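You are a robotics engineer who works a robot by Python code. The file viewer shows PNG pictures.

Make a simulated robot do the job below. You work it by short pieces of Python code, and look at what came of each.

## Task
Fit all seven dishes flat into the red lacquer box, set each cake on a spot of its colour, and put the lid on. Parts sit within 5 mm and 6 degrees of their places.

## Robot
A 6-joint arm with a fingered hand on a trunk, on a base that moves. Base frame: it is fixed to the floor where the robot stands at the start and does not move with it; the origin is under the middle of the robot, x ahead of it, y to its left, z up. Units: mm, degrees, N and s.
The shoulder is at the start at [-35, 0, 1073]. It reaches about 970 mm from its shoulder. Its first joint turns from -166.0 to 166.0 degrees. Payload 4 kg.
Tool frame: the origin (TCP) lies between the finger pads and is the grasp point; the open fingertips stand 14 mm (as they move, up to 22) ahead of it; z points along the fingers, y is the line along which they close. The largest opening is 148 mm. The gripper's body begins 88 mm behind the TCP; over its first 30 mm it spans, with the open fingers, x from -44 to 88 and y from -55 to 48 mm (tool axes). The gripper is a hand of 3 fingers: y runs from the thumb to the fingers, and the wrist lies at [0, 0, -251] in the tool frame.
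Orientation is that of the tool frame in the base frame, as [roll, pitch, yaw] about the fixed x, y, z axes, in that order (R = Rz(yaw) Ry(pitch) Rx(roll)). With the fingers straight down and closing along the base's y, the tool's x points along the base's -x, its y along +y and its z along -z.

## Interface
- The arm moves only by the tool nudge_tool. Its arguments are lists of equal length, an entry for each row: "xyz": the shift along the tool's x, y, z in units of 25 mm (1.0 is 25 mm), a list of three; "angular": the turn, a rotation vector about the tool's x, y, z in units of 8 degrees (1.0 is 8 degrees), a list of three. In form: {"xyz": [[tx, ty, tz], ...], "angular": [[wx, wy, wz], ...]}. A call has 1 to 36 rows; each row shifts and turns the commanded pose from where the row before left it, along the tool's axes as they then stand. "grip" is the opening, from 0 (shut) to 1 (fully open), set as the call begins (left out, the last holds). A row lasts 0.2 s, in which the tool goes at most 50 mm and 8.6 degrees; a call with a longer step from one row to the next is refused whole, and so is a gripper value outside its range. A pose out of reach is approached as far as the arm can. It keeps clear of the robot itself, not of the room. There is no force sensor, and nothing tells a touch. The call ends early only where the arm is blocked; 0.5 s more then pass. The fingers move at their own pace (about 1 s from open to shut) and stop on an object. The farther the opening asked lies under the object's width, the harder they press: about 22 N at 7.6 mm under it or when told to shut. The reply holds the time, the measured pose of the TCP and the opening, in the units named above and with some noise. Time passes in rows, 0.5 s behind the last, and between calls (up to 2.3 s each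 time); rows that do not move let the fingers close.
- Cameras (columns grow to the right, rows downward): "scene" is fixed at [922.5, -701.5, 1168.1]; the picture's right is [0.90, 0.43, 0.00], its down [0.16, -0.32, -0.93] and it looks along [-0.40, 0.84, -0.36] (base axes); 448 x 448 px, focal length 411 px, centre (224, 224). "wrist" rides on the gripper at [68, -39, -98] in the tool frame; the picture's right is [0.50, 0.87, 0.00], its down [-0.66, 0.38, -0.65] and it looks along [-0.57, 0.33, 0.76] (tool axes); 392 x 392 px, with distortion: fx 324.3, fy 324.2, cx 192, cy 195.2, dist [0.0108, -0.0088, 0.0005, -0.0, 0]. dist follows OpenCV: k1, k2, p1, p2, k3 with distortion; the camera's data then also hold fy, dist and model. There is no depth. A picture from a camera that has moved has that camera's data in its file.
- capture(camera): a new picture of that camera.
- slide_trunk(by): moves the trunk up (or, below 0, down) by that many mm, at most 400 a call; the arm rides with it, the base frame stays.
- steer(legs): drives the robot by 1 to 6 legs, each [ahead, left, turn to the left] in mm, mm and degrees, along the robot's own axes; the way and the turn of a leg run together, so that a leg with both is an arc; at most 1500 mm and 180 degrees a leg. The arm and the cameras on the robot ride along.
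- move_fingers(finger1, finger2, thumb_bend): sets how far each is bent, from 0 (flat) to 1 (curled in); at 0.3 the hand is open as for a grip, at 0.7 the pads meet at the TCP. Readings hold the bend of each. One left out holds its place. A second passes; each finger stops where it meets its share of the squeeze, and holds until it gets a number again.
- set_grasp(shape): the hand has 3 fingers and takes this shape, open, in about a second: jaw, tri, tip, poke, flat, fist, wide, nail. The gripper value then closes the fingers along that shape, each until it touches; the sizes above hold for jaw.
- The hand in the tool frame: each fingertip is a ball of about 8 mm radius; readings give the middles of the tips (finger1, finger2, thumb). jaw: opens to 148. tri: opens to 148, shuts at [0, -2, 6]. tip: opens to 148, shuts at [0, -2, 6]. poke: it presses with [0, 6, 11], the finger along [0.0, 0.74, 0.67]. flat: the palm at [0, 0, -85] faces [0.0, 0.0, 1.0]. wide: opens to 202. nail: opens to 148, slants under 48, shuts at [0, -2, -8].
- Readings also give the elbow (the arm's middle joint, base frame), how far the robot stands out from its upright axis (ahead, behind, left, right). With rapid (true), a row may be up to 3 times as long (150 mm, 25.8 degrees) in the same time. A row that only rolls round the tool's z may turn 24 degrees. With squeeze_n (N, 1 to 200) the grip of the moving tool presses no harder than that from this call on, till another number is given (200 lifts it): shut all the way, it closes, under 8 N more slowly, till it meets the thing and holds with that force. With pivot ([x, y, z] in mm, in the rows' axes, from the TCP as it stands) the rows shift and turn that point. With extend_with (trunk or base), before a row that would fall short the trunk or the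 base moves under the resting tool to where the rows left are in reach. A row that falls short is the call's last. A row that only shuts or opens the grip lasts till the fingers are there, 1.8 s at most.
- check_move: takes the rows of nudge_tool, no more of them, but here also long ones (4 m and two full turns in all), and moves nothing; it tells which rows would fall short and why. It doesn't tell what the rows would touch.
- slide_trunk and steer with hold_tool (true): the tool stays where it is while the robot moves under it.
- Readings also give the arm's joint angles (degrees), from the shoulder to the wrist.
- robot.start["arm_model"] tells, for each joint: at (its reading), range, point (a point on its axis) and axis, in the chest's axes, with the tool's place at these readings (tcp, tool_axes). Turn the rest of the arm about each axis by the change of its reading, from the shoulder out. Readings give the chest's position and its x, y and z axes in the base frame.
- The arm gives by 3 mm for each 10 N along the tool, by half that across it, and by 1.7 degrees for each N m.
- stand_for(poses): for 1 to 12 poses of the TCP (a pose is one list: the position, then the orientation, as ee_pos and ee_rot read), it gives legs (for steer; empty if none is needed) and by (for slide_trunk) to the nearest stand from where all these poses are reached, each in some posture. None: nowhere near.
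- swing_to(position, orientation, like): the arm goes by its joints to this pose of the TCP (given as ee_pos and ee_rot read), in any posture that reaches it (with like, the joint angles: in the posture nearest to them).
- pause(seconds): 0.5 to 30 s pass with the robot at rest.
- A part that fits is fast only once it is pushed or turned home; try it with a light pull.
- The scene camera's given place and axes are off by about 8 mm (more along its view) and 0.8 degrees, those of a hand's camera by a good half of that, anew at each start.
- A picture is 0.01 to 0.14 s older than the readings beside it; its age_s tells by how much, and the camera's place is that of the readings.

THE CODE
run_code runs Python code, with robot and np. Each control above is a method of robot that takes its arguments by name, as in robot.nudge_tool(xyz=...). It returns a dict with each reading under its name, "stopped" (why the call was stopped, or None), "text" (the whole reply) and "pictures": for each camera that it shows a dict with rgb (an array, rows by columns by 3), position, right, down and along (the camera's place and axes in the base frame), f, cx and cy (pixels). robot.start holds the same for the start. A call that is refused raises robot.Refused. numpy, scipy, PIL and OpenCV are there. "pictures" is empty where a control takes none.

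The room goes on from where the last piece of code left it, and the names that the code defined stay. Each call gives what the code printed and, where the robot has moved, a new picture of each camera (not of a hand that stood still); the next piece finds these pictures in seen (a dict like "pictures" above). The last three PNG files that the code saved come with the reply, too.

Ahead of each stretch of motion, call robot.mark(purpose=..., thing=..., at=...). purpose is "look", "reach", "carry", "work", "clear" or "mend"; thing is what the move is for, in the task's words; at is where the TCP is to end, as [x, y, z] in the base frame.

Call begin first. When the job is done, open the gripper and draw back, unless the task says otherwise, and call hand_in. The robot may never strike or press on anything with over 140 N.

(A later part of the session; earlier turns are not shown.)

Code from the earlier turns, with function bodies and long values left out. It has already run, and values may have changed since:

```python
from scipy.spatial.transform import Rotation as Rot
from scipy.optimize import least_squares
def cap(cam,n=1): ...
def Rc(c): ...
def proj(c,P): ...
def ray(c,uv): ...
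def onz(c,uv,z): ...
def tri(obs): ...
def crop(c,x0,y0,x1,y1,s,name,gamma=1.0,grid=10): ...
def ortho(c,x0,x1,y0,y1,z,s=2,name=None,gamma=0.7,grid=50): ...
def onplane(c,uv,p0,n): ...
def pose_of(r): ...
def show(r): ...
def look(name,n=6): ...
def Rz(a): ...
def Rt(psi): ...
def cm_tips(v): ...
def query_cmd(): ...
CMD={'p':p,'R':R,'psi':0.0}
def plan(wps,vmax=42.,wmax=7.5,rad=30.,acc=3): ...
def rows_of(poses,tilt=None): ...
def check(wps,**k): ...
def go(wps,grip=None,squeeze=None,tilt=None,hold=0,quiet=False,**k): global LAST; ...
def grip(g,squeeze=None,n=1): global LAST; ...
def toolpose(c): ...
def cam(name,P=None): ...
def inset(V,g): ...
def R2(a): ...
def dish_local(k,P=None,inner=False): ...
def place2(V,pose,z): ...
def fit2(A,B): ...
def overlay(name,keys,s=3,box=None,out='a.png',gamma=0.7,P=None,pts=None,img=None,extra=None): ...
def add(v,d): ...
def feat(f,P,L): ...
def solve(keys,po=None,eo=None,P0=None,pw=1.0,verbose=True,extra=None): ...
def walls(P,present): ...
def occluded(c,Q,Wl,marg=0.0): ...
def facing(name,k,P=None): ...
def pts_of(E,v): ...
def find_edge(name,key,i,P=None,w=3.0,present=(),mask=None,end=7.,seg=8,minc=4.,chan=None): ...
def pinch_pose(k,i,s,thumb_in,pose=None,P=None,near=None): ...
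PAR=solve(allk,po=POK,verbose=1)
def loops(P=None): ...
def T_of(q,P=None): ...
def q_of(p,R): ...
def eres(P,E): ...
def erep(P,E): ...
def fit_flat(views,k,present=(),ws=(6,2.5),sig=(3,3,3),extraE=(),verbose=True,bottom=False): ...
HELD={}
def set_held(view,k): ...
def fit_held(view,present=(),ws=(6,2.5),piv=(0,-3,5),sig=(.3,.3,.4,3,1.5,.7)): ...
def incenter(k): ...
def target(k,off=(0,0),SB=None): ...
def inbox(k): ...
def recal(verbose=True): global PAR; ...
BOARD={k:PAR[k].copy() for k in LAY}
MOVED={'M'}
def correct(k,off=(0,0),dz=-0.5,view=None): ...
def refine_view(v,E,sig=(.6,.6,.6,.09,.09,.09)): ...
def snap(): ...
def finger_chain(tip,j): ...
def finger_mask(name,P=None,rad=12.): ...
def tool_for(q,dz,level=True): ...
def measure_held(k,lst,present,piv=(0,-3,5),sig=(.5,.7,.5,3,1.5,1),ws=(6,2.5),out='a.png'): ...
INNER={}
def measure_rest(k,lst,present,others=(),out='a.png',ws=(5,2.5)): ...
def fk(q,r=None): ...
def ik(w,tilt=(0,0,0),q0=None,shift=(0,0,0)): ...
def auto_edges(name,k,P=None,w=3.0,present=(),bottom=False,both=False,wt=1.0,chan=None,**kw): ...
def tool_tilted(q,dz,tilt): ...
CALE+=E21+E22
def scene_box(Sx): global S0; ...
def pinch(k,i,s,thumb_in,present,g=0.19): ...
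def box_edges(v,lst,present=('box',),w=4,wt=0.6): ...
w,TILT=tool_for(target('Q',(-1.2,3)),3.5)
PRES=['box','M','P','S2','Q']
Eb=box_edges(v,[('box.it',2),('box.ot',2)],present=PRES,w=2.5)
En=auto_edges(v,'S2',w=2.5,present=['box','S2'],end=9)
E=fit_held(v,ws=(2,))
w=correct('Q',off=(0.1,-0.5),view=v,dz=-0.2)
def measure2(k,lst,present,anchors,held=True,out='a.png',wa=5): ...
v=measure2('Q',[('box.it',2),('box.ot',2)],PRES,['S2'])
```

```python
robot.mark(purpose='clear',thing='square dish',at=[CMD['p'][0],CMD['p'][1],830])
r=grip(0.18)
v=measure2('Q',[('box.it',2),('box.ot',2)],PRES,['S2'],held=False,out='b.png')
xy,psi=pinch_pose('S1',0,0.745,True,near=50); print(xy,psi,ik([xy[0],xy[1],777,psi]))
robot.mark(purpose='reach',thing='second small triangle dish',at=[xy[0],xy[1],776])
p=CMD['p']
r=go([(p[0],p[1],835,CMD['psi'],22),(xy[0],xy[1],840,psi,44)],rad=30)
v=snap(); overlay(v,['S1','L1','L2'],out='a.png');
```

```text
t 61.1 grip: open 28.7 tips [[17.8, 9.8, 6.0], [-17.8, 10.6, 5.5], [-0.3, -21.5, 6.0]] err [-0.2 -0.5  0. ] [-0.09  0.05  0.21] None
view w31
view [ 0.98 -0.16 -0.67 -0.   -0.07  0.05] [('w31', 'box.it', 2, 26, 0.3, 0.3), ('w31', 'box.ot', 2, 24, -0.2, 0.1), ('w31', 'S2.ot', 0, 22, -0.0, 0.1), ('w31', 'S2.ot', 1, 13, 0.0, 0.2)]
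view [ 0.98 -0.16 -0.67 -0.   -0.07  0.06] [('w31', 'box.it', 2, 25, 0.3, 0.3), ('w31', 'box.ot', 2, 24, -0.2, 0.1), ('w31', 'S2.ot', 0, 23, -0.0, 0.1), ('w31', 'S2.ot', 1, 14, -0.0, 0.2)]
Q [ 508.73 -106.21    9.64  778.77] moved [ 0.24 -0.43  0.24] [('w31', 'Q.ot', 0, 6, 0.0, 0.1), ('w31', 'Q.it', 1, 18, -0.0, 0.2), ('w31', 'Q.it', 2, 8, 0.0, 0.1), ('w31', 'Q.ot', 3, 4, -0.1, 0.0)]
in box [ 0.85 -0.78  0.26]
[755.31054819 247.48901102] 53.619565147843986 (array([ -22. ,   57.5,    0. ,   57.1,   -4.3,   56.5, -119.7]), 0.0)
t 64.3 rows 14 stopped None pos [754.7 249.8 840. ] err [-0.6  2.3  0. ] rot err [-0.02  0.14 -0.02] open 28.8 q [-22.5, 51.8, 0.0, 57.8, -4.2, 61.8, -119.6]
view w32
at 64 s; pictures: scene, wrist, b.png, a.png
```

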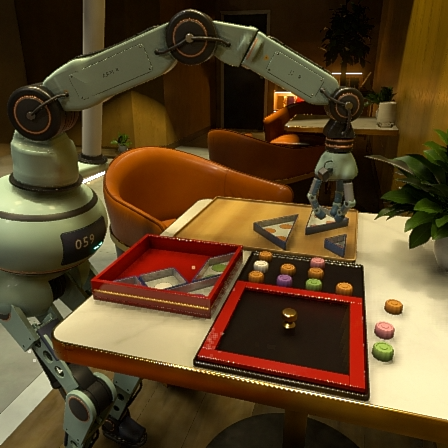

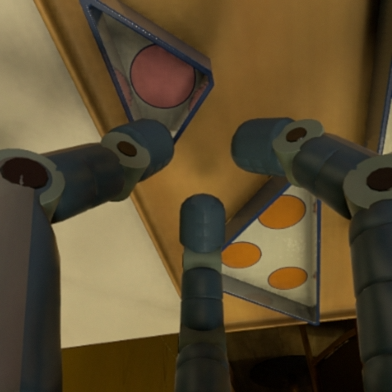

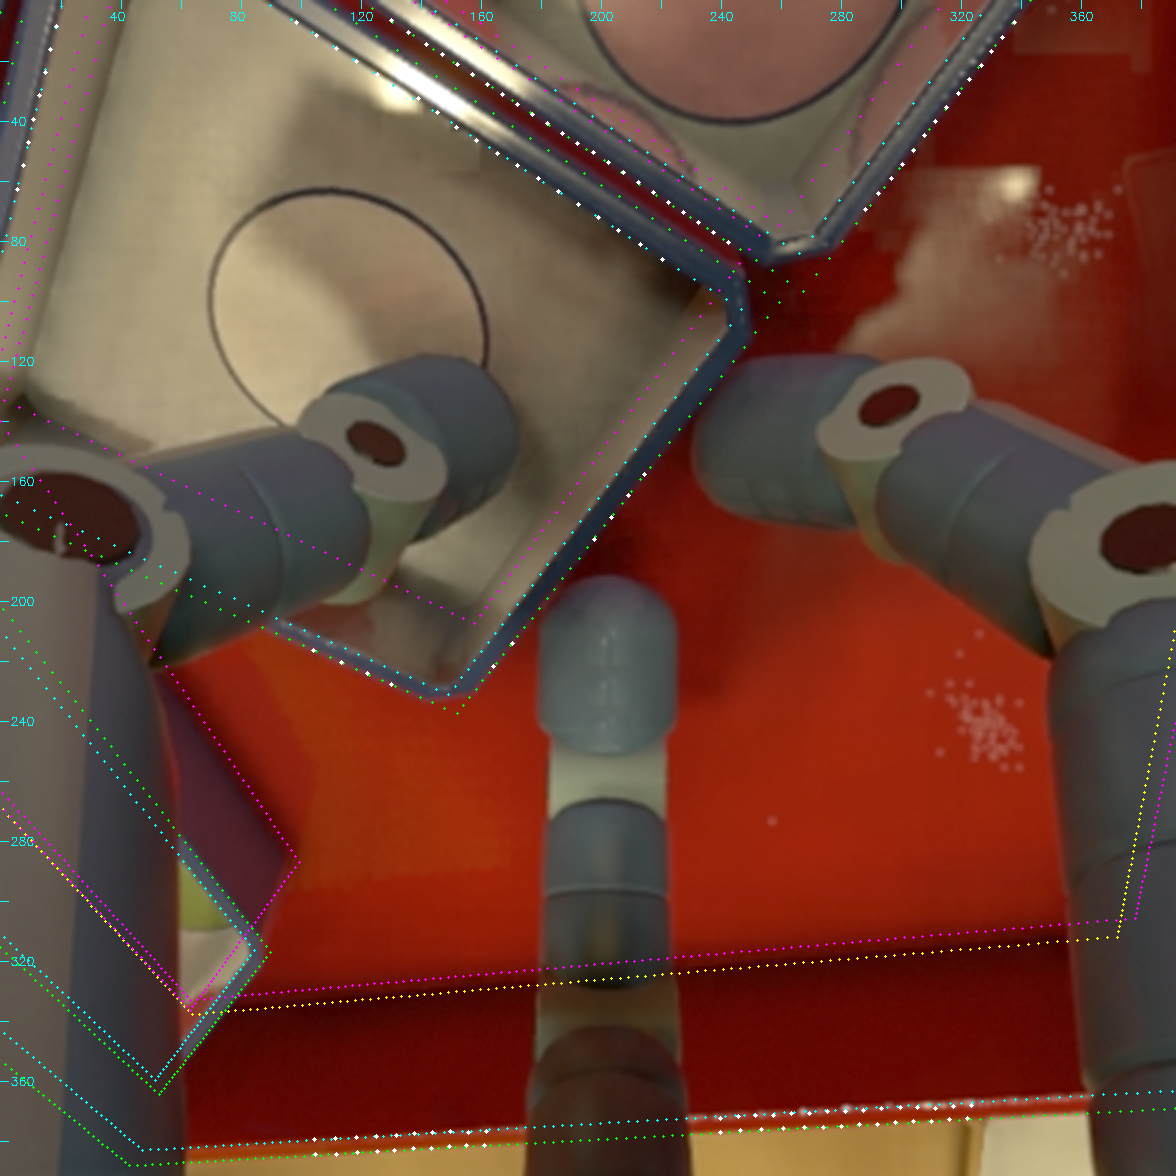

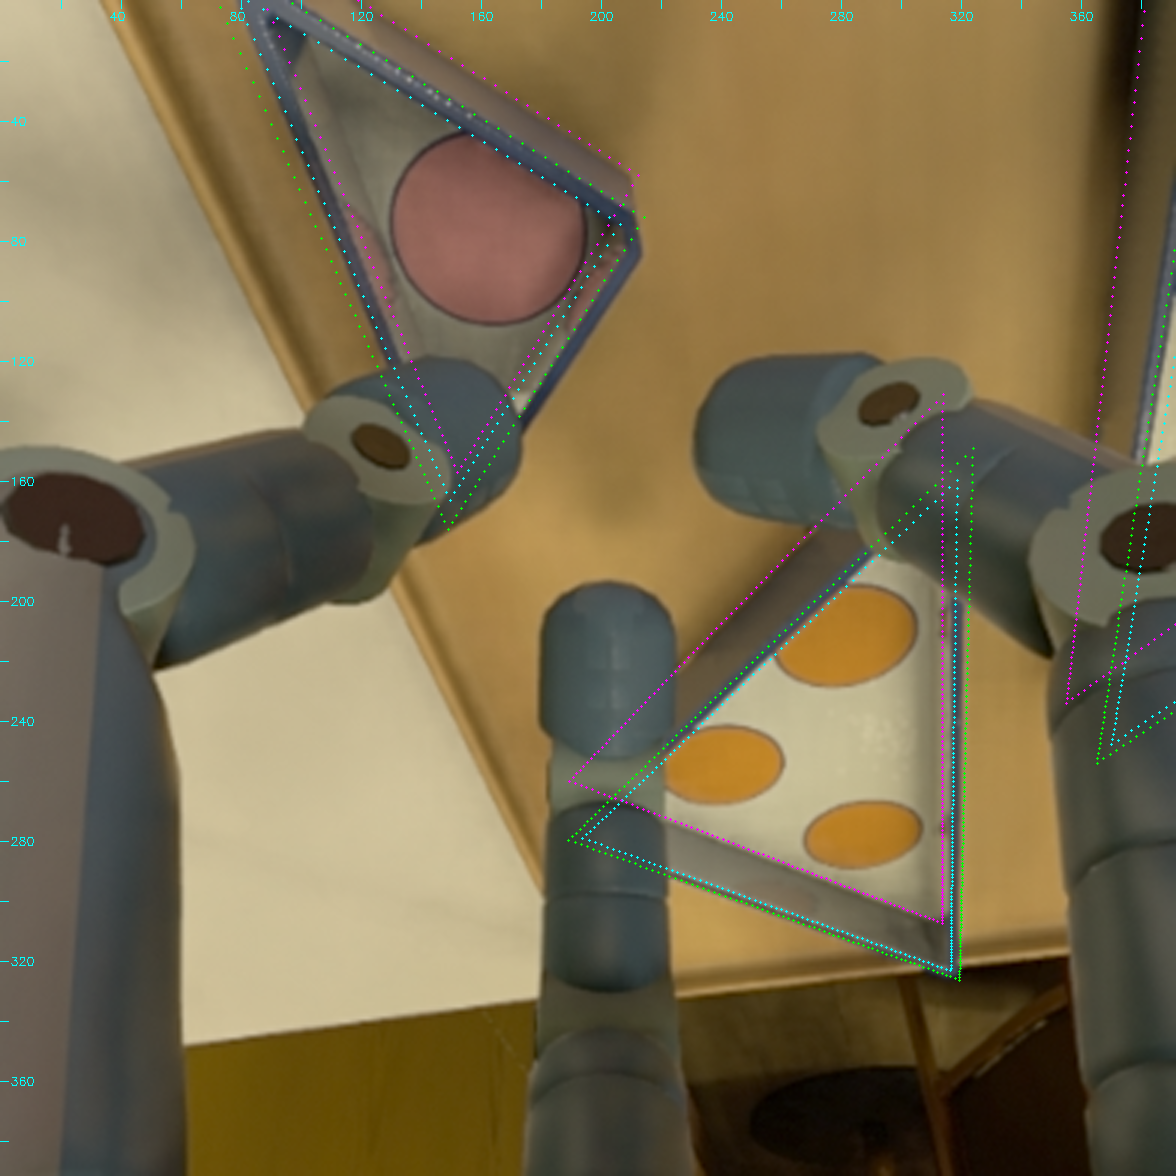

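```python
PB=['box','lid','S1','L1','L2']
E=fit_flat([v],'S1',present=PB,ws=(6,4,2.5)); BOARD['S1']=PAR['S1'].copy(); EL=auto_edges(v,'L2',w=3,present=PB); print(erep(PAR,EL))
CALE+=E+EL; V_L2=v
v,E,o=pinch('S1',0,0.745,True,PB)
overlay(v,['S1'],out='b.png',pts=pts_of(E,v))
if abs(o[1])<2.5:
    r=grip(0.0); v2=snap(); MOVED.add('S1'); E=fit_flat([v2],'S1',ws=(8,4,2.5)); set_held(v2,'S1'); overlay(v2,['S1'],out='a.png',pts=pts_of(E,v2))
```

```text
S1 [778.32 238.26   7.87] moved [-2.33  2.   -0.75] [('w32', 'S1.ot', 0, 6, -0.1, 0.0), ('w32', 'S1.it', 1, 13, -0.1, 0.1), ('w32', 'S1.ot', 2, 15, -0.1, 0.0)]
[('w32', 'L2.it', 0, 8, 0.7, 0.2), ('w32', 'L2.ot', 1, 11, 0.5, 0.2), ('w32', 'L2.ot', 2, 12, -0.9, 0.3)]
pinch at [753.13293857 249.81948117] 52.868668207581095
t 65.9 rows 6 stopped None pos [752.7 249.6 775.4] err [-0.4 -0.2 -1.4] rot err [-0.1   0.2   0.23] open 29.8 q [-22.3, 57.0, 0.0, 58.2, -4.3, 56.0, -119.0]
view w33
S1 [778.65 238.02   7.94] moved [ 0.33 -0.24  0.07] [('w33', 'S1.ot', 0, 10, 0.0, 0.2), ('w33', 'S1.it', 1, 15, 0.0, 0.1), ('w33', 'S1.ot', 2, 16, 0.0, 0.0)]
wall offset in tool [-1.08 -0.48 -0.35] 0.07
t 67.4 grip: open 3.9 tips [[4.4, 4.7, 4.9], [-6.3, 4.5, 5.0], [-0.6, -10.1, 5.0]] err [-0.5 -0.2 -1.1] [-0.1   0.2   0.23] None
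view w34
S1 [779.26 238.32   7.92] moved [ 0.61  0.31 -0.02] [('w34', 'S1.ot', 0, 6, -0.1, 0.0), ('w34', 'S1.it', 1, 18, -0.1, 0.1), ('w34', 'S1.ot', 2, 15, -0.0, 0.1)]
held at [ -7.72 -27.86   0.65]
at 67 s; pictures: scene, wrist, b.png, a.png
```

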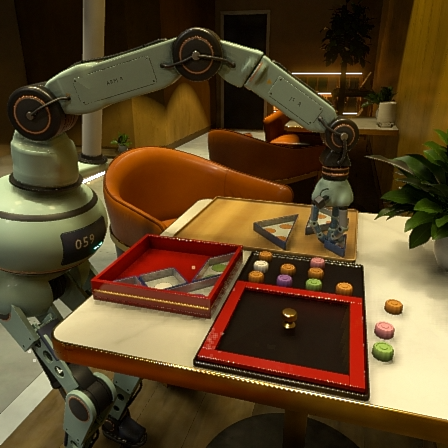

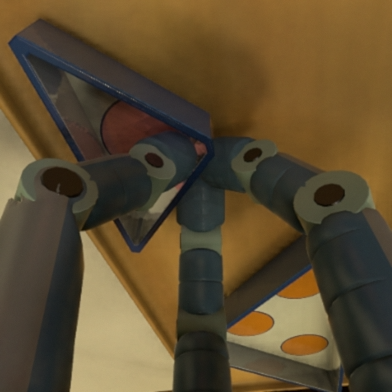

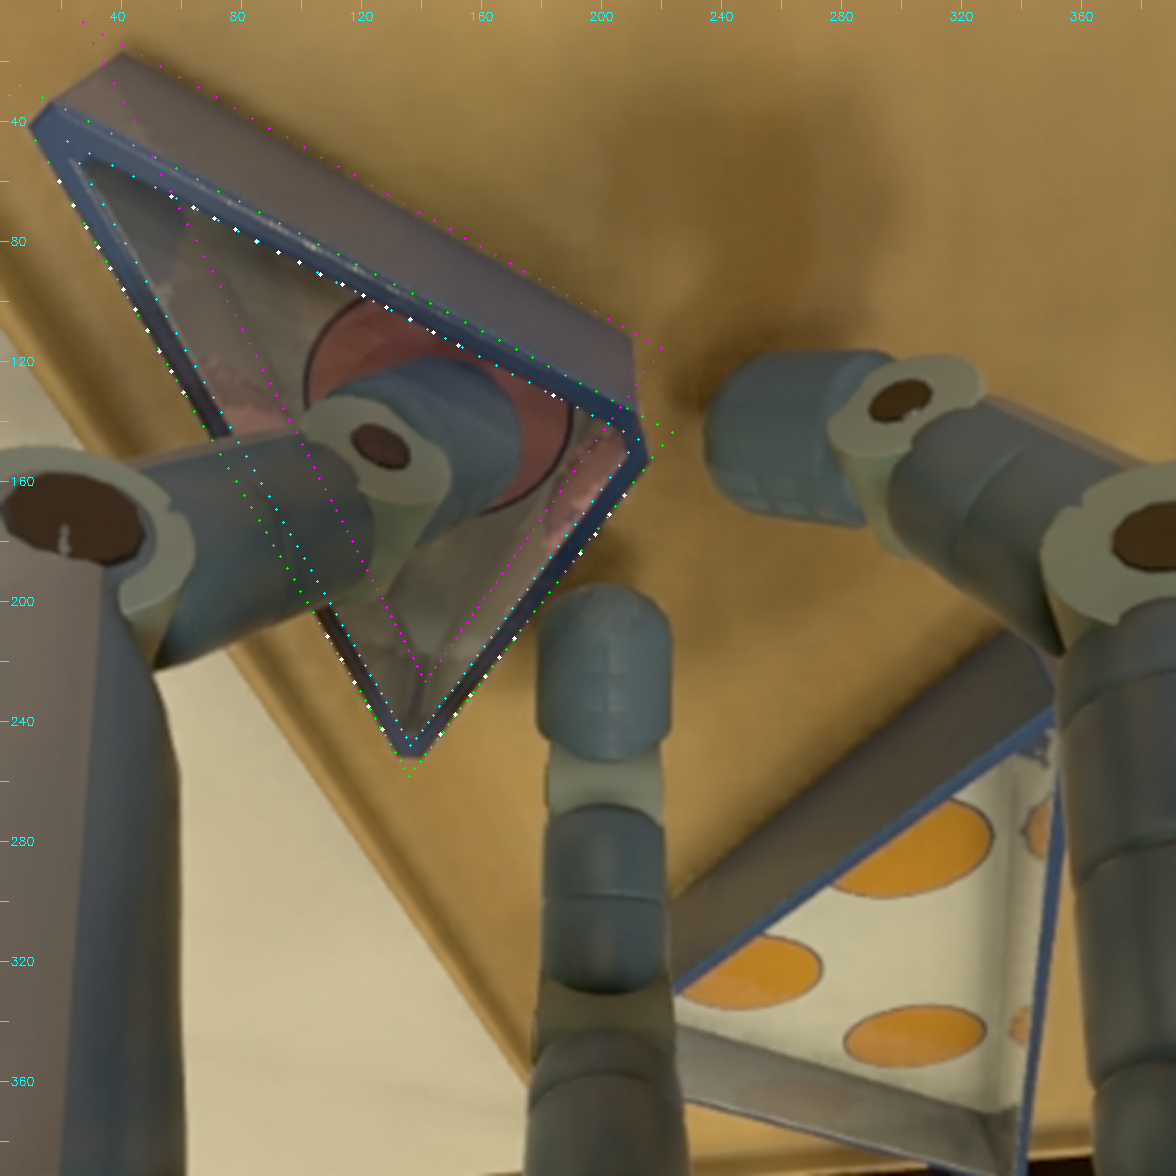

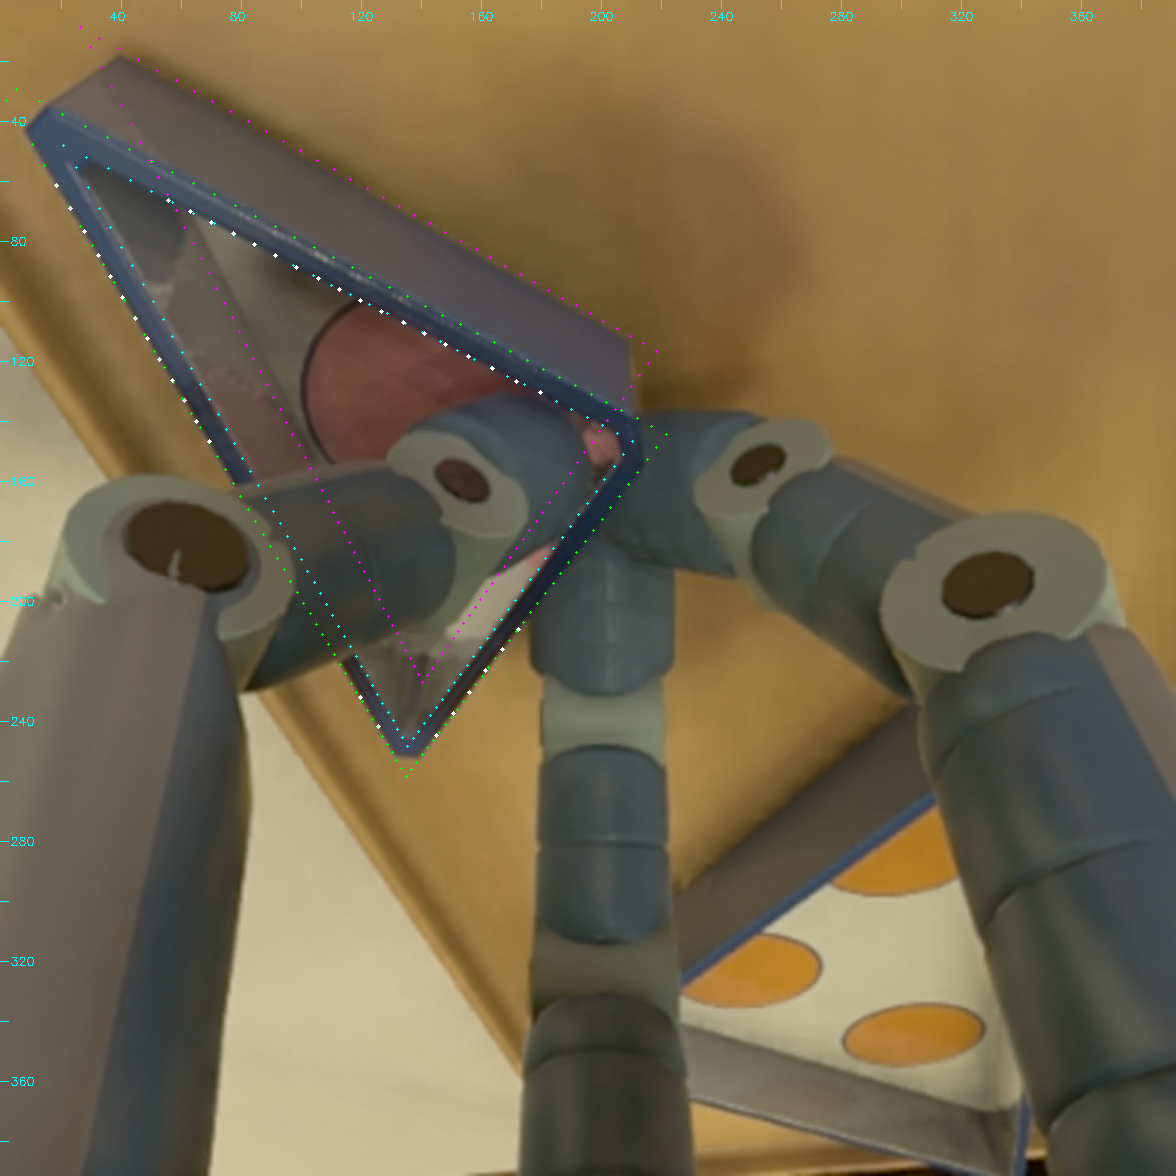

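```python
w,TILT=tool_for(target('S1',(-3.5,8)),34); print(w,TILT,ik(w,TILT))
robot.mark(purpose='carry',thing='second small triangle dish',at=list(tool_for(target('S1'),0)[0][:3]))
p=CMD['p']
r=go([(p[0],p[1],835,CMD['psi'],25),(w[0],w[1],835,w[3],44),tuple(w)+(20,)],rad=25,tilt=TILT); print(r['fingertips'])
PRES=['box','M','P','S2','Q','S1']
v=measure2('S1',[('box.it',2),('box.ot',2),('box.it',1),('box.it',3)],PRES,[])
```

```text
[503.17575695 -27.85762167 813.44074922  54.55664284] [-0.09143298  0.06759821  0.        ] (array([   4.1,   20.2,    0. ,  130.9,    1.8,   19.3, -150.6]), 0.0)
t 70.7 rows 14 stopped None pos [502.8 -27.5 813.1] err [-0.4  0.4 -0.3] rot err [ 0.03 -0.15  0.04] open 4.6 q [4.1, 20.1, 0.0, 131.4, 1.9, 18.8, -150.7]
[[5.2, 3.1, 5.4], [-5.0, 2.8, 5.3], [-0.3, -9.7, 4.4]]
view w35
slip [-0.3   1.57 -0.   -2.02  1.67 -0.67] pose [528.14 -37.55  10.07 811.38  -0.28   2.46] [('w35', 'S1.it', 1, 17, 0.0, 0.2), ('w35', 'S1.ot', 2, 5, -0.2, 0.5)]
view [ 0.03 -0.16 -0.3  -0.01 -0.08  0.05] [('w35', 'box.it', 2, 22, -0.2, 0.3), ('w35', 'box.ot', 2, 21, 0.4, 1.3)]
view [ 0.03 -0.16 -0.3  -0.01 -0.08  0.05] [('w35', 'box.it', 2, 22, -0.1, 0.3), ('w35', 'box.ot', 2, 21, 0.4, 1.3)]
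in box [-5.64  8.39  0.75] tilt [-0.3  2.4] foot [31.8 33.8 31.5]
at 71 s; pictures: scene, wrist, a.png
```

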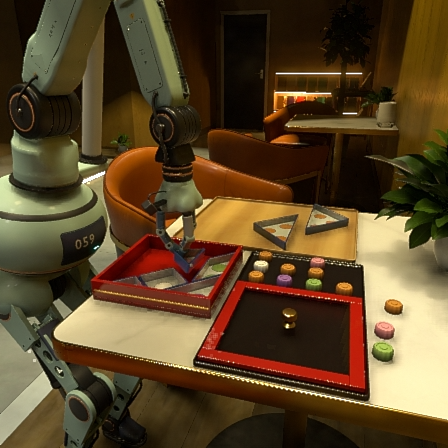

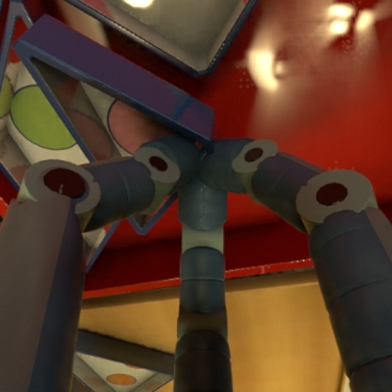

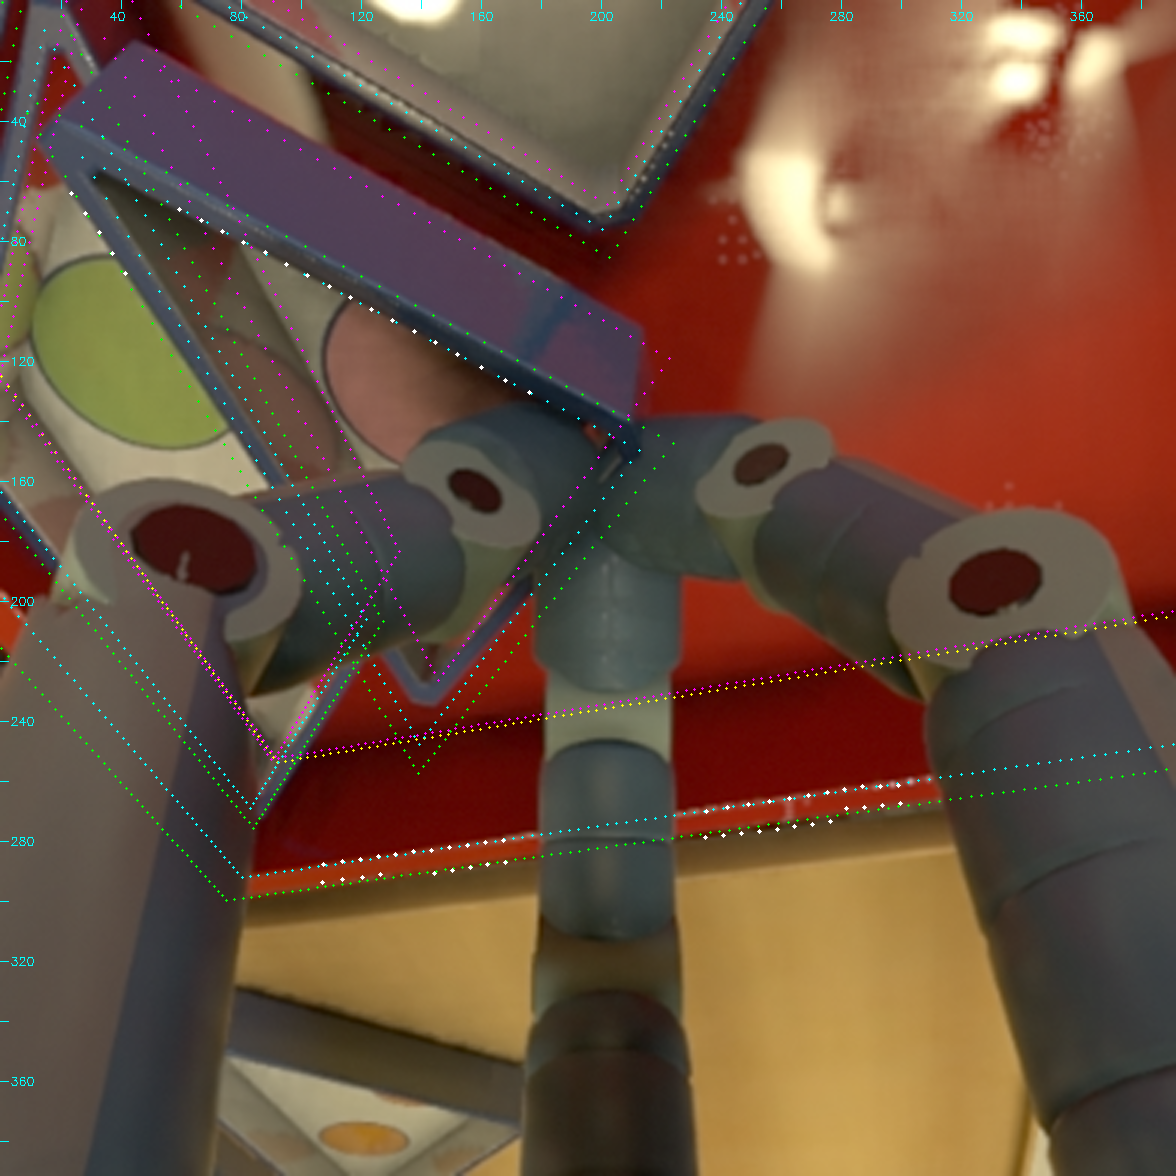

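```python
PAR['S1']=BOARD['S1'].copy(); E=fit_flat(['w34'],'S1',ws=(4,2.5)); set_held('w34','S1')
c0=cam('w34'); p0,R0=T_of(PAR['S1']); zt=PAR['dd'][0]; zb=zt-PAR['dd'][1]
pairs=[((408,755),zt,(428,703)),((50,105),zt,(63,108)),((122,57),zb,(135,42)),((635,415),zt,(632,415)),((632,345),zb,(643,328)),((77,158),zt,(88,170))]
Xd=np.array([R0.T@(onz(c0,[np.array(a)/3-0.5],z)[0]-p0) for a,z,b in pairs]); U=np.array([np.array(b)/3-0.5 for a,z,b in pairs])
c=cam(v); piv=np.array([0,-3,5.])
def rel(x):
    dR=Rot.from_rotvec(np.radians(x[3:])).as_matrix(); return piv+dR@(HELD['p']-piv)+x[:3],dR@HELD['R']
def f(x):
    p,R=rel(x); return np.r_[(proj(c,(Xd@R.T+p)@c['toolR'].T+c['toolp'])-U).ravel(),x[:3]/1.5]
s=least_squares(f,np.zeros(6)); print(s.x.round(2),s.fun.round(1)); HELD['p'],HELD['R']=rel(s.x)
def fit_held(view,present=(),ws=(6,2.5),piv=(0,-3,5),sig=(.3,.3,.4,3,1.5,.7),bottom=False):
    k=HELD['k']; c=cam(view); piv=np.array(piv,float)
    def rel(x):
        dR=Rot.from_rotvec(np.radians(x[3:])).as_matrix(); return piv+dR@(HELD['p']-piv)+x[:3],dR@HELD['R']
    def q(x):
        p,R=rel(x); return q_of(c['toolp']+c['toolR']@p,c['toolR']@R)
    x=np.zeros(6); PAR[k]=q(x)
    for w in ws:
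        E=auto_edges(view,k,w=w,present=present,end=7,bottom=bottom,seg=6)
        def f(x):
            P=dict(PAR); P[k]=q(x); return np.concatenate([r*0.5 for r in eres(P,E)]+[x/np.array(sig)*0.3])
        x=least_squares(f,x,loss='cauchy',f_scale=0.8).x; PAR[k]=q(x)
    print('slip',x.round(2),'pose',PAR[k].round(2),erep(PAR,E))
    HELD['p'],HELD['R']=rel(x); return E
E=fit_held(v,ws=(4,2.5,2),sig=(1,1,1,3,3,2),bottom=True); print(inbox('S1'),(loops()['S1.ob'][:,2]-758).round(1))
overlay(v,['S1','Q'],out='a.png',pts=pts_of(E,v),box=(0,0,280,280),s=5);
```

```text
S1 [779.26 238.32   7.92] moved [0.94 0.07 0.05] [('w34', 'S1.ot', 0, 6, -0.1, 0.0), ('w34', 'S1.it', 1, 18, -0.1, 0.1), ('w34', 'S1.ot', 2, 15, -0.0, 0.1)]
held at [ -7.72 -27.86   0.65]
[ 0.31  0.59  3.59 -0.92  8.32 -0.92] [-0.8  0.3 -1.3  2.2  0.8  0.1  0.6 -0.2  0.8  0.1 -0.1 -2.1  0.2  0.4  2.4]
slip [-1.19 -0.75  0.73 -2.48 -0.05 -0.87] pose [530.19 -37.33  11.41 805.28  -5.02   7.19] [('w35', 'S1.ot', 0, 7, 0.0, 0.6), ('w35', 'S1.it', 1, 25, 0.2, 0.2), ('w35', 'S1.ob', 1, 29, -0.1, 0.2), ('w35', 'S1.ot', 2, 21, 0.1, 0.3)]
[-3.59  8.41  2.03] [21.1 31.7 27.5]
at 71 s; pictures: a.png
```

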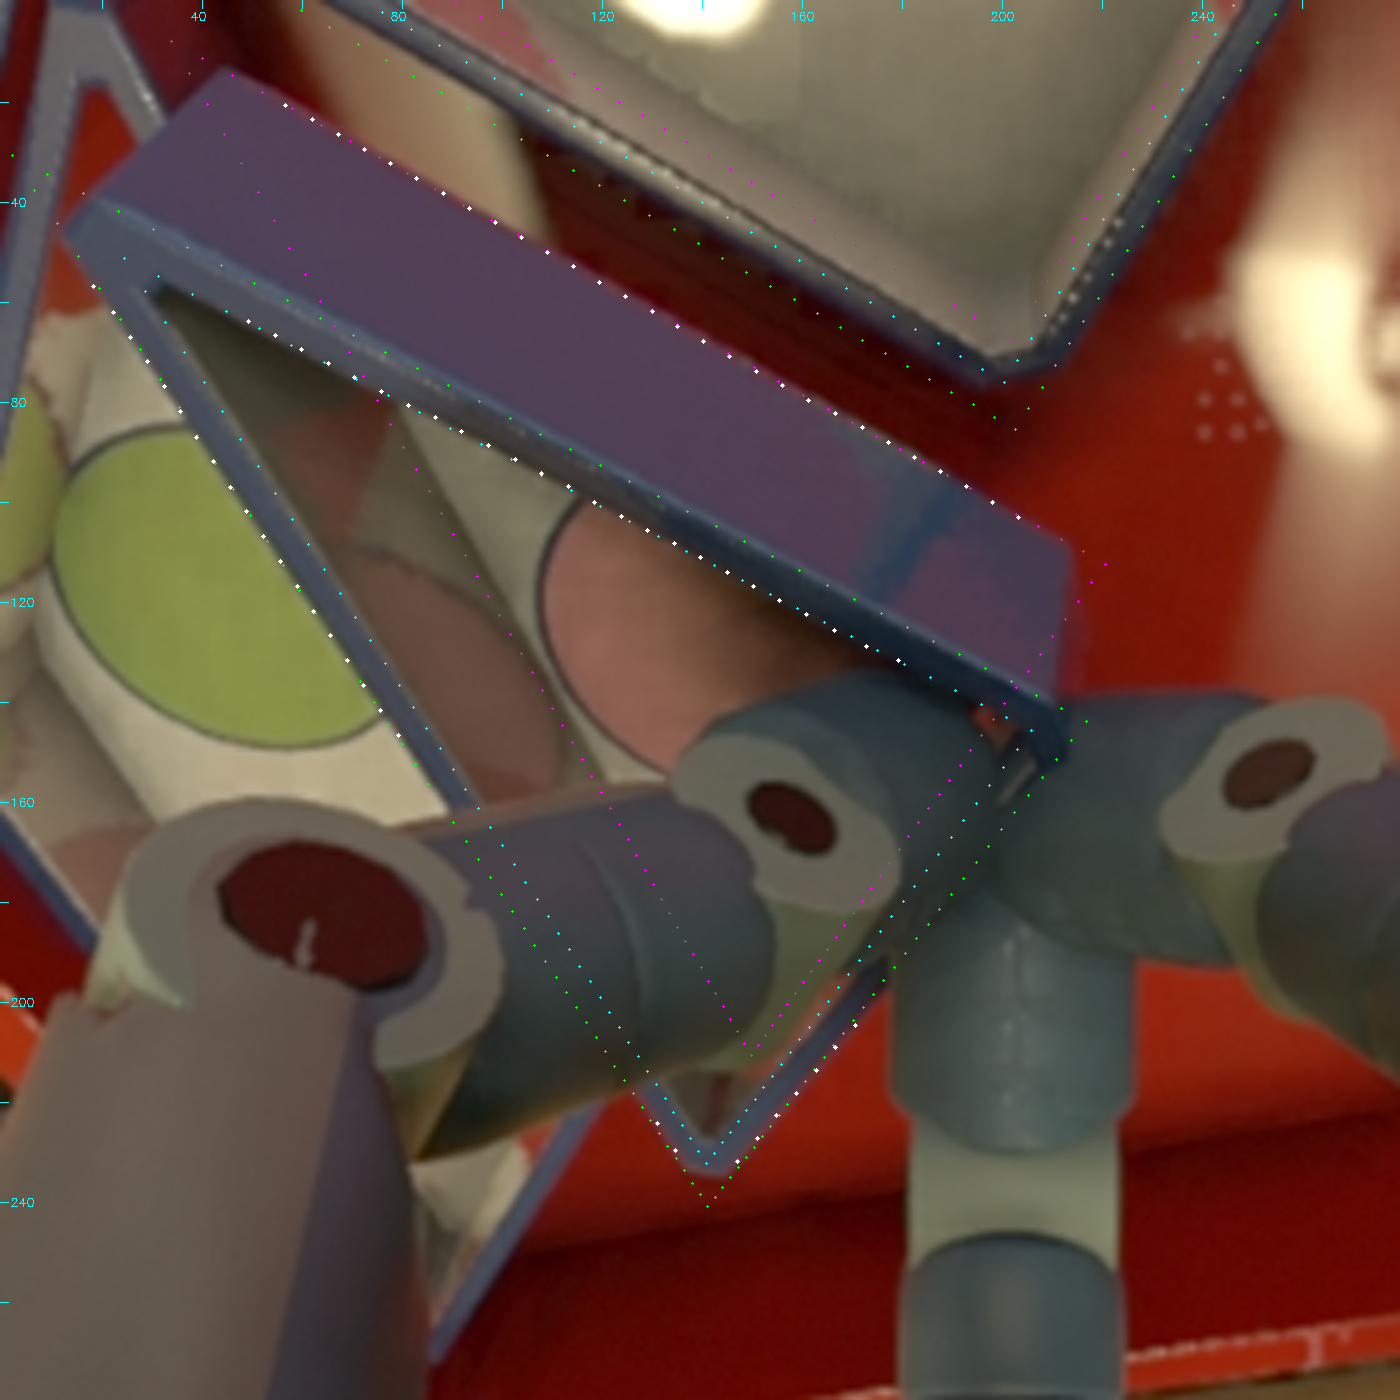

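```python
w,TILT=tool_for(target('S1',(-2.5,5)),2.5); print(w,TILT,ik(w,TILT))
for f_ in (0.25,0.5,0.75):
    tl=TILT*f_; w2=tool_tilted(target('S1',(-2.5,5)),2.5+ (1-f_)*5,tl); print(f_,w2,ik(w2,tl))
for tl in [(5,-3,0),(3,-5,0),(2,-7,0),(0,-7,0)]:
    w2=tool_tilted(target('S1',(-2.5,5)),4,tl); print(tl,w2,ik(w2,tl))
Sx=cap('scene',6); crop(Sx,140,195,240,300,10,'b.png',0.6);
```

```text
[502.97754425 -31.99883294 785.83197854  52.586499  ] [ 4.57317508 -7.51472873  0.        ] (array([   8.6,   23.4,    0. ,  136. ,   59.4,    8.2, -209.9]), 0.0)
0.25 [503.53962466 -31.65677242 791.87354051  52.58649905] (array([   5.6,   23.2,    0. ,  132. ,    9.7,   13.5, -157.8]), 0.0)
0.5 [503.32725819 -31.78601064 789.86829478  52.5864994 ] (array([   6.6,   23.2,    0. ,  133.4,   20.4,   11. , -169.2]), 0.0)
0.75 [503.13980585 -31.9000873  787.85406548  52.58650036] (array([   7.6,   23.3,    0. ,  134.7,   36.8,    9. , -186.4]), 0.0)
(5, -3, 0) [503.43010922 -32.04278998 789.65927427  52.37701693] (array([   8.4,   23.7,    0. ,  132.5,   29.8,   13.8, -179.8]), 0.0)
(3, -5, 0) [503.20030795 -31.85945069 788.3571792   52.58932623] (array([   7.2,   23.2,    0. ,  134.3,   30.4,    9.6, -179.7]), 0.0)
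(2, -7, 0) [503.01748758 -31.79592179 787.1986521   52.73589983] (array([   6.6,   23. ,    0. ,  135.9,   39.9,    6.1, -188.9]), 0.0)
(0, -7, 0) [503.01599097 -31.65040498 786.8888667   52.86788827] (array([   5.2,   23. ,    0. ,  136.1,   19.3,    4.6, -167.3]), 0.0)
at 71 s; pictures: b.png
```

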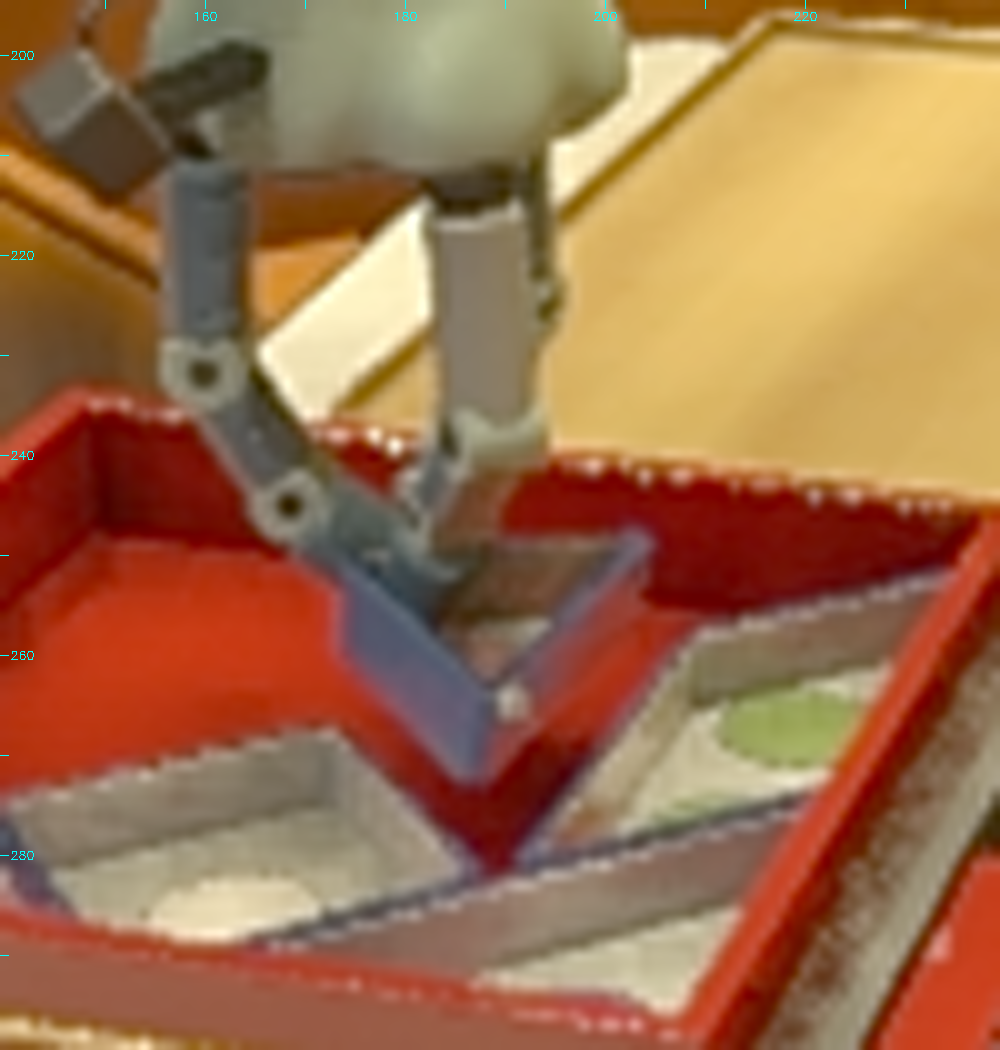

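```python
TILT=np.array([1.0,-4.5,0])
w=tool_tilted(target('S1',(-2.8,4.5)),1.5,TILT); print(w,ik(w,TILT))
r=go([tuple(w)+(7,)],tilt=TILT); print(r['fingertips'])
v=snap()
E=fit_held(v,ws=(8,5,2.5,2),sig=(1,1,1.5,5,5,2),bottom=False); print(inbox('S1'),(loops()['S1.ob'][:,2]-758).round(1))
overlay(v,['S1.ot','S1.it','Q.ot','P.ot','box.it'],out='a.png',pts=pts_of(E,v));
```

```text
[503.02828833 -32.22550092 785.79857416  52.70113124] (array([   5.8,   23.6,    0. ,  134.1,   16.4,    8.6, -164.7]), 0.0)
t 72.3 rows 6 stopped None pos [503.  -32.  787.5] err [-0.   0.2  1.7] rot err [ 0.05 -0.07  0.31] open 4.6 q [6.0, 23.4, 0.0, 134.3, 17.8, 8.5, -166.5]
[[5.2, 3.1, 5.4], [-5.0, 2.8, 5.3], [-0.3, -9.7, 4.4]]
view w36
slip [ 0.74  0.78 -0.7   2.13 -0.73  0.06] pose [529.87 -42.53   9.46 783.79  -4.22   0.81] [('w36', 'S1.ot', 0, 6, 0.1, 0.2), ('w36', 'S1.it', 1, 25, 0.0, 0.2), ('w36', 'S1.ot', 2, 20, 0.0, 0.1)]
[-4.76  3.34  0.08] [0.9 6.  8.3]
at 72 s; pictures: scene, wrist, a.png
```

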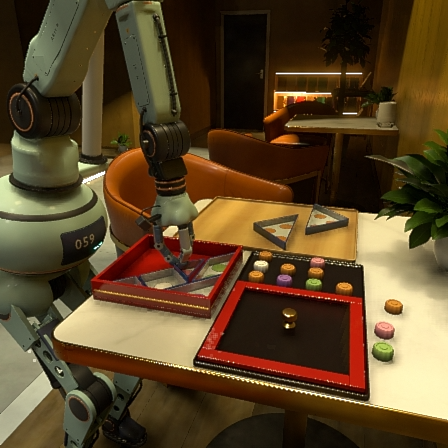

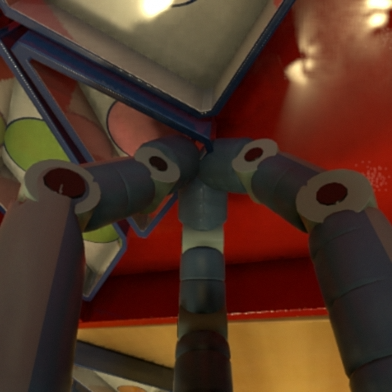

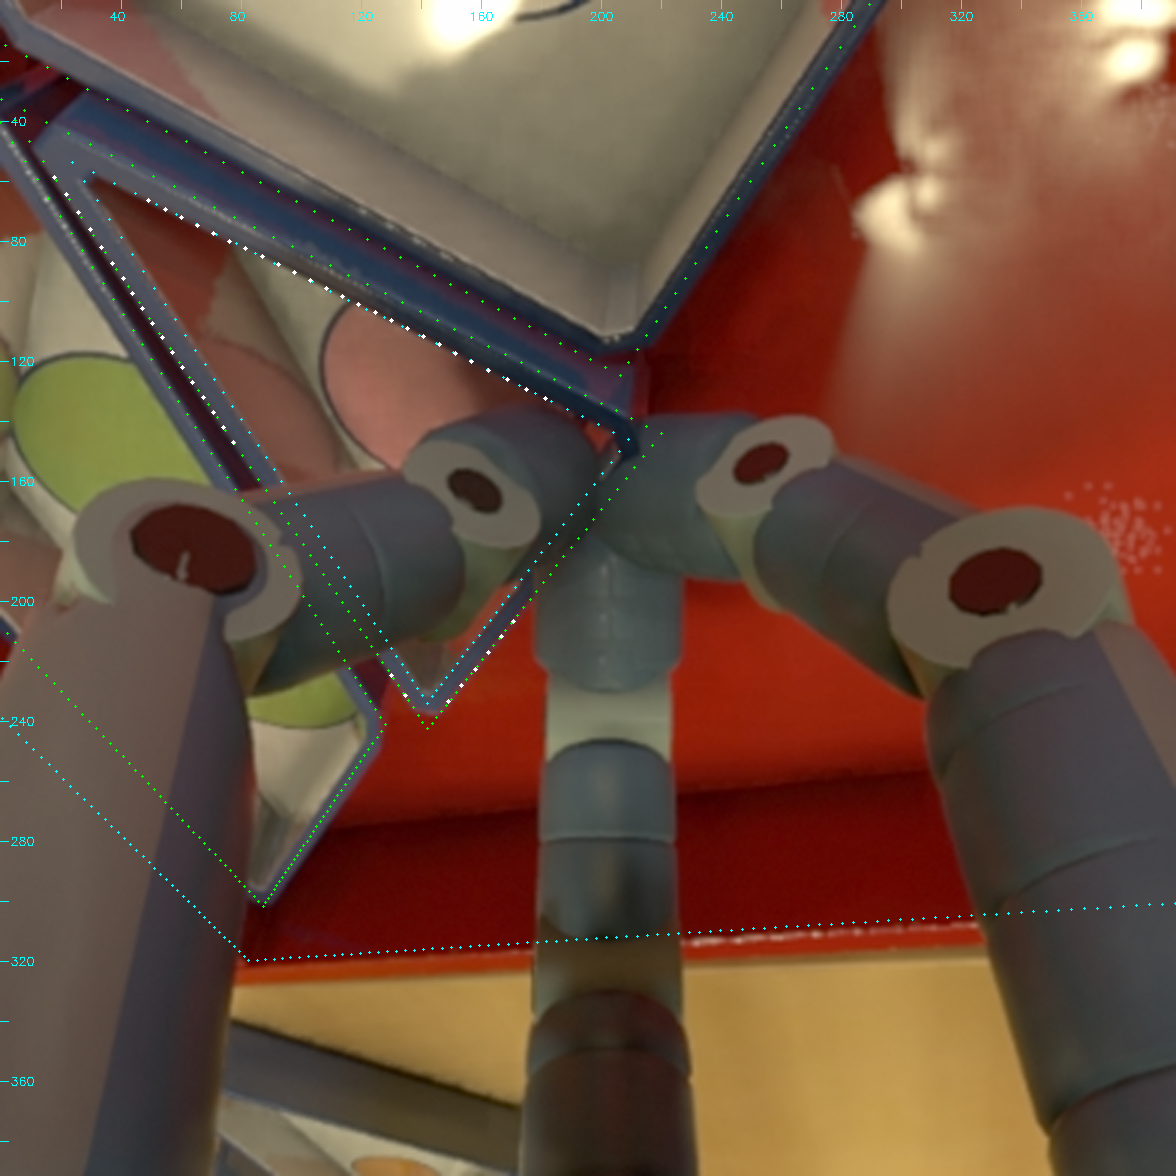

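```python
def box_ba(views,dishes,E,fitz=False):
    keys=['v_'+u for u in views]; q0={k:PAR[k].copy() for k in dishes}
    def unp(x):
        P=dict(PAR)
        for i,k in enumerate(keys): P[k]=x[6*i:6*i+6]
        o=6*len(keys)
        for i,k in enumerate(dishes): P[k]=np.r_[x[o+3*i:o+3*i+3],x[-1] if fitz else q0[k][3]]
        return P
    x0=np.r_[np.concatenate([PAR[k] for k in keys]),np.concatenate([q0[k][:3] for k in dishes]),q0[dishes[0]][3]]
    def f(x):
        P=unp(x); return np.concatenate([r/np.sqrt(max(1,len(r)/6)) for r in eres(P,E)]+[P[k]/np.array([.7,.7,.7,.1,.1,.1])*0.3 for k in keys]+[(P[k][:3]-q0[k][:3])/2*0.3 for k in dishes]+[[(x[-1]-x0[-1])*0.3]])
    s=least_squares(f,x0,loss='cauchy',f_scale=0.6,max_nfev=30); PAR.update(unp(s.x))
    print({k:inbox(k).tolist() for k in dishes},'z',PAR[dishes[0]][3].round(2))
    print({u:PAR['v_'+u].round(2).tolist() for u in views}); print([e for e in erep(PAR,E) if abs(e[4])>0.6 or e[5]>0.7])
INNER={}
PAR['v_w36']=np.array([0,0,-1.2,0,0,0])
VB={'w9':(['M'],[('box.ot',0),('box.it',0),('box.it',1)],[]),'w17':(['M','P'],[('box.ot',0),('box.it',0),('box.it',1)],[]),
    'w24':(['S2'],[('box.ot',3),('box.it',3),('box.it',0),('box.ob',0)],[]),
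    'w28':(['S2'],[('box.it',3),('box.it',2),('box.ot',2)],[]),'w31':(['S2','Q','P'],[('box.it',2),('box.ot',2)],[]),
    'w35':(['Q','P'],[('box.it',2),('box.ot',2)],['S1']),'w36':(['Q','P'],[('box.it',2),('box.ot',2)],['S1'])}
def collect(VB,w,wq=None):
    E=[]
    for u,(ds,bl,held) in VB.items():
        pres=['box']+ds
        if held:
            k=held[0]; c=cam(u); keep=PAR[k].copy(); PAR[k]=q_of(c['toolp']+c['toolR']@HELD['p'],c['toolR']@HELD['R']); pres=pres+held
        E+=box_edges(u,bl,present=pres,w=w)
        for d in ds: E+=auto_edges(u,d,w=(wq if (wq and d=='Q') else w),present=pres,end=9,seg=6)
        if held: PAR[k]=keep
    return E
for w,wq in ((4,6),(2.5,2.5)):
    EB=collect(VB,w,wq); box_ba(list(VB),['M','P','S2','Q'],EB)
E=fit_held(v,ws=(2.5,2),sig=(1,1,1.5,5,5,2),bottom=False); print(inbox('S1'),(loops()['S1.ob'][:,2]-758).round(1))
overlay(v,['S1.ot','S1.it','Q.ot','P.ot','box.it'],out='a.png',pts=pts_of(E+EB,v));
```

```text
{'M': [-0.12, -0.02, 0.17], 'P': [0.46, 0.4, 0.14], 'S2': [-0.17, -0.16, 0.44], 'Q': [0.53, -0.68, 0.25]} z 778.79
{'w9': [0.74, 0.04, -0.4, -0.0, 0.06, -0.03], 'w17': [0.13, -0.19, -0.05, 0.02, 0.01, 0.02], 'w24': [0.75, 0.68, -1.27, 0.04, 0.03, 0.05], 'w28': [0.53, -0.05, -1.38, 0.01, 0.0, -0.09], 'w31': [0.69, -0.08, -0.65, -0.02, -0.09, -0.02], 'w35': [0.81, 0.47, -0.57, -0.03, -0.09, 0.05], 'w36': [1.18, 0.82, -2.15, -0.13, -0.06, -0.02]}
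[('w9', 'box.it', 0, 22, 0.8, 0.4), ('w17', 'box.ot', 0, 5, -0.5, 0.8), ('w35', 'box.ot', 2, 21, 0.4, 1.2), ('w36', 'box.ot', 2, 21, 0.4, 1.0)]
{'M': [-0.11, -0.06, 0.16], 'P': [0.42, 0.66, 0.06], 'S2': [-0.17, -0.1, 0.47], 'Q': [0.49, -0.61, 0.34]} z 778.79
{'w9': [0.77, 0.01, -0.42, -0.01, 0.05, -0.02], 'w17': [-0.1, -0.06, 0.16, 0.03, 0.05, 0.06], 'w24': [0.76, 0.68, -1.23, 0.04, 0.03, 0.05], 'w28': [0.47, 0.04, -1.48, 0.01, -0.02, -0.07], 'w31': [0.61, 0.12, -0.9, 0.05, -0.13, -0.01], 'w35': [0.72, 0.64, -0.81, 0.01, -0.07, 0.07], 'w36': [1.1, 0.94, -2.22, -0.11, -0.06, -0.01]}
[('w9', 'box.it', 0, 22, 0.9, 0.4), ('w17', 'box.ot', 0, 5, -0.4, 0.9), ('w35', 'box.ot', 2, 20, 0.3, 1.3), ('w36', 'box.ot', 2, 22, 0.4, 1.1)]
slip [ 0.13  0.17 -0.19  0.46  0.17  0.25] pose [530.7  -41.73   9.15 781.94  -4.72   0.52] [('w36', 'S1.ot', 0, 6, 0.0, 0.1), ('w36', 'S1.it', 1, 25, 0.0, 0.2), ('w36', 'S1.ot', 2, 20, 0.0, 0.1)]
[-3.8   4.   -0.22] [-1.4  4.   7.1]
at 72 s; pictures: a.png
```

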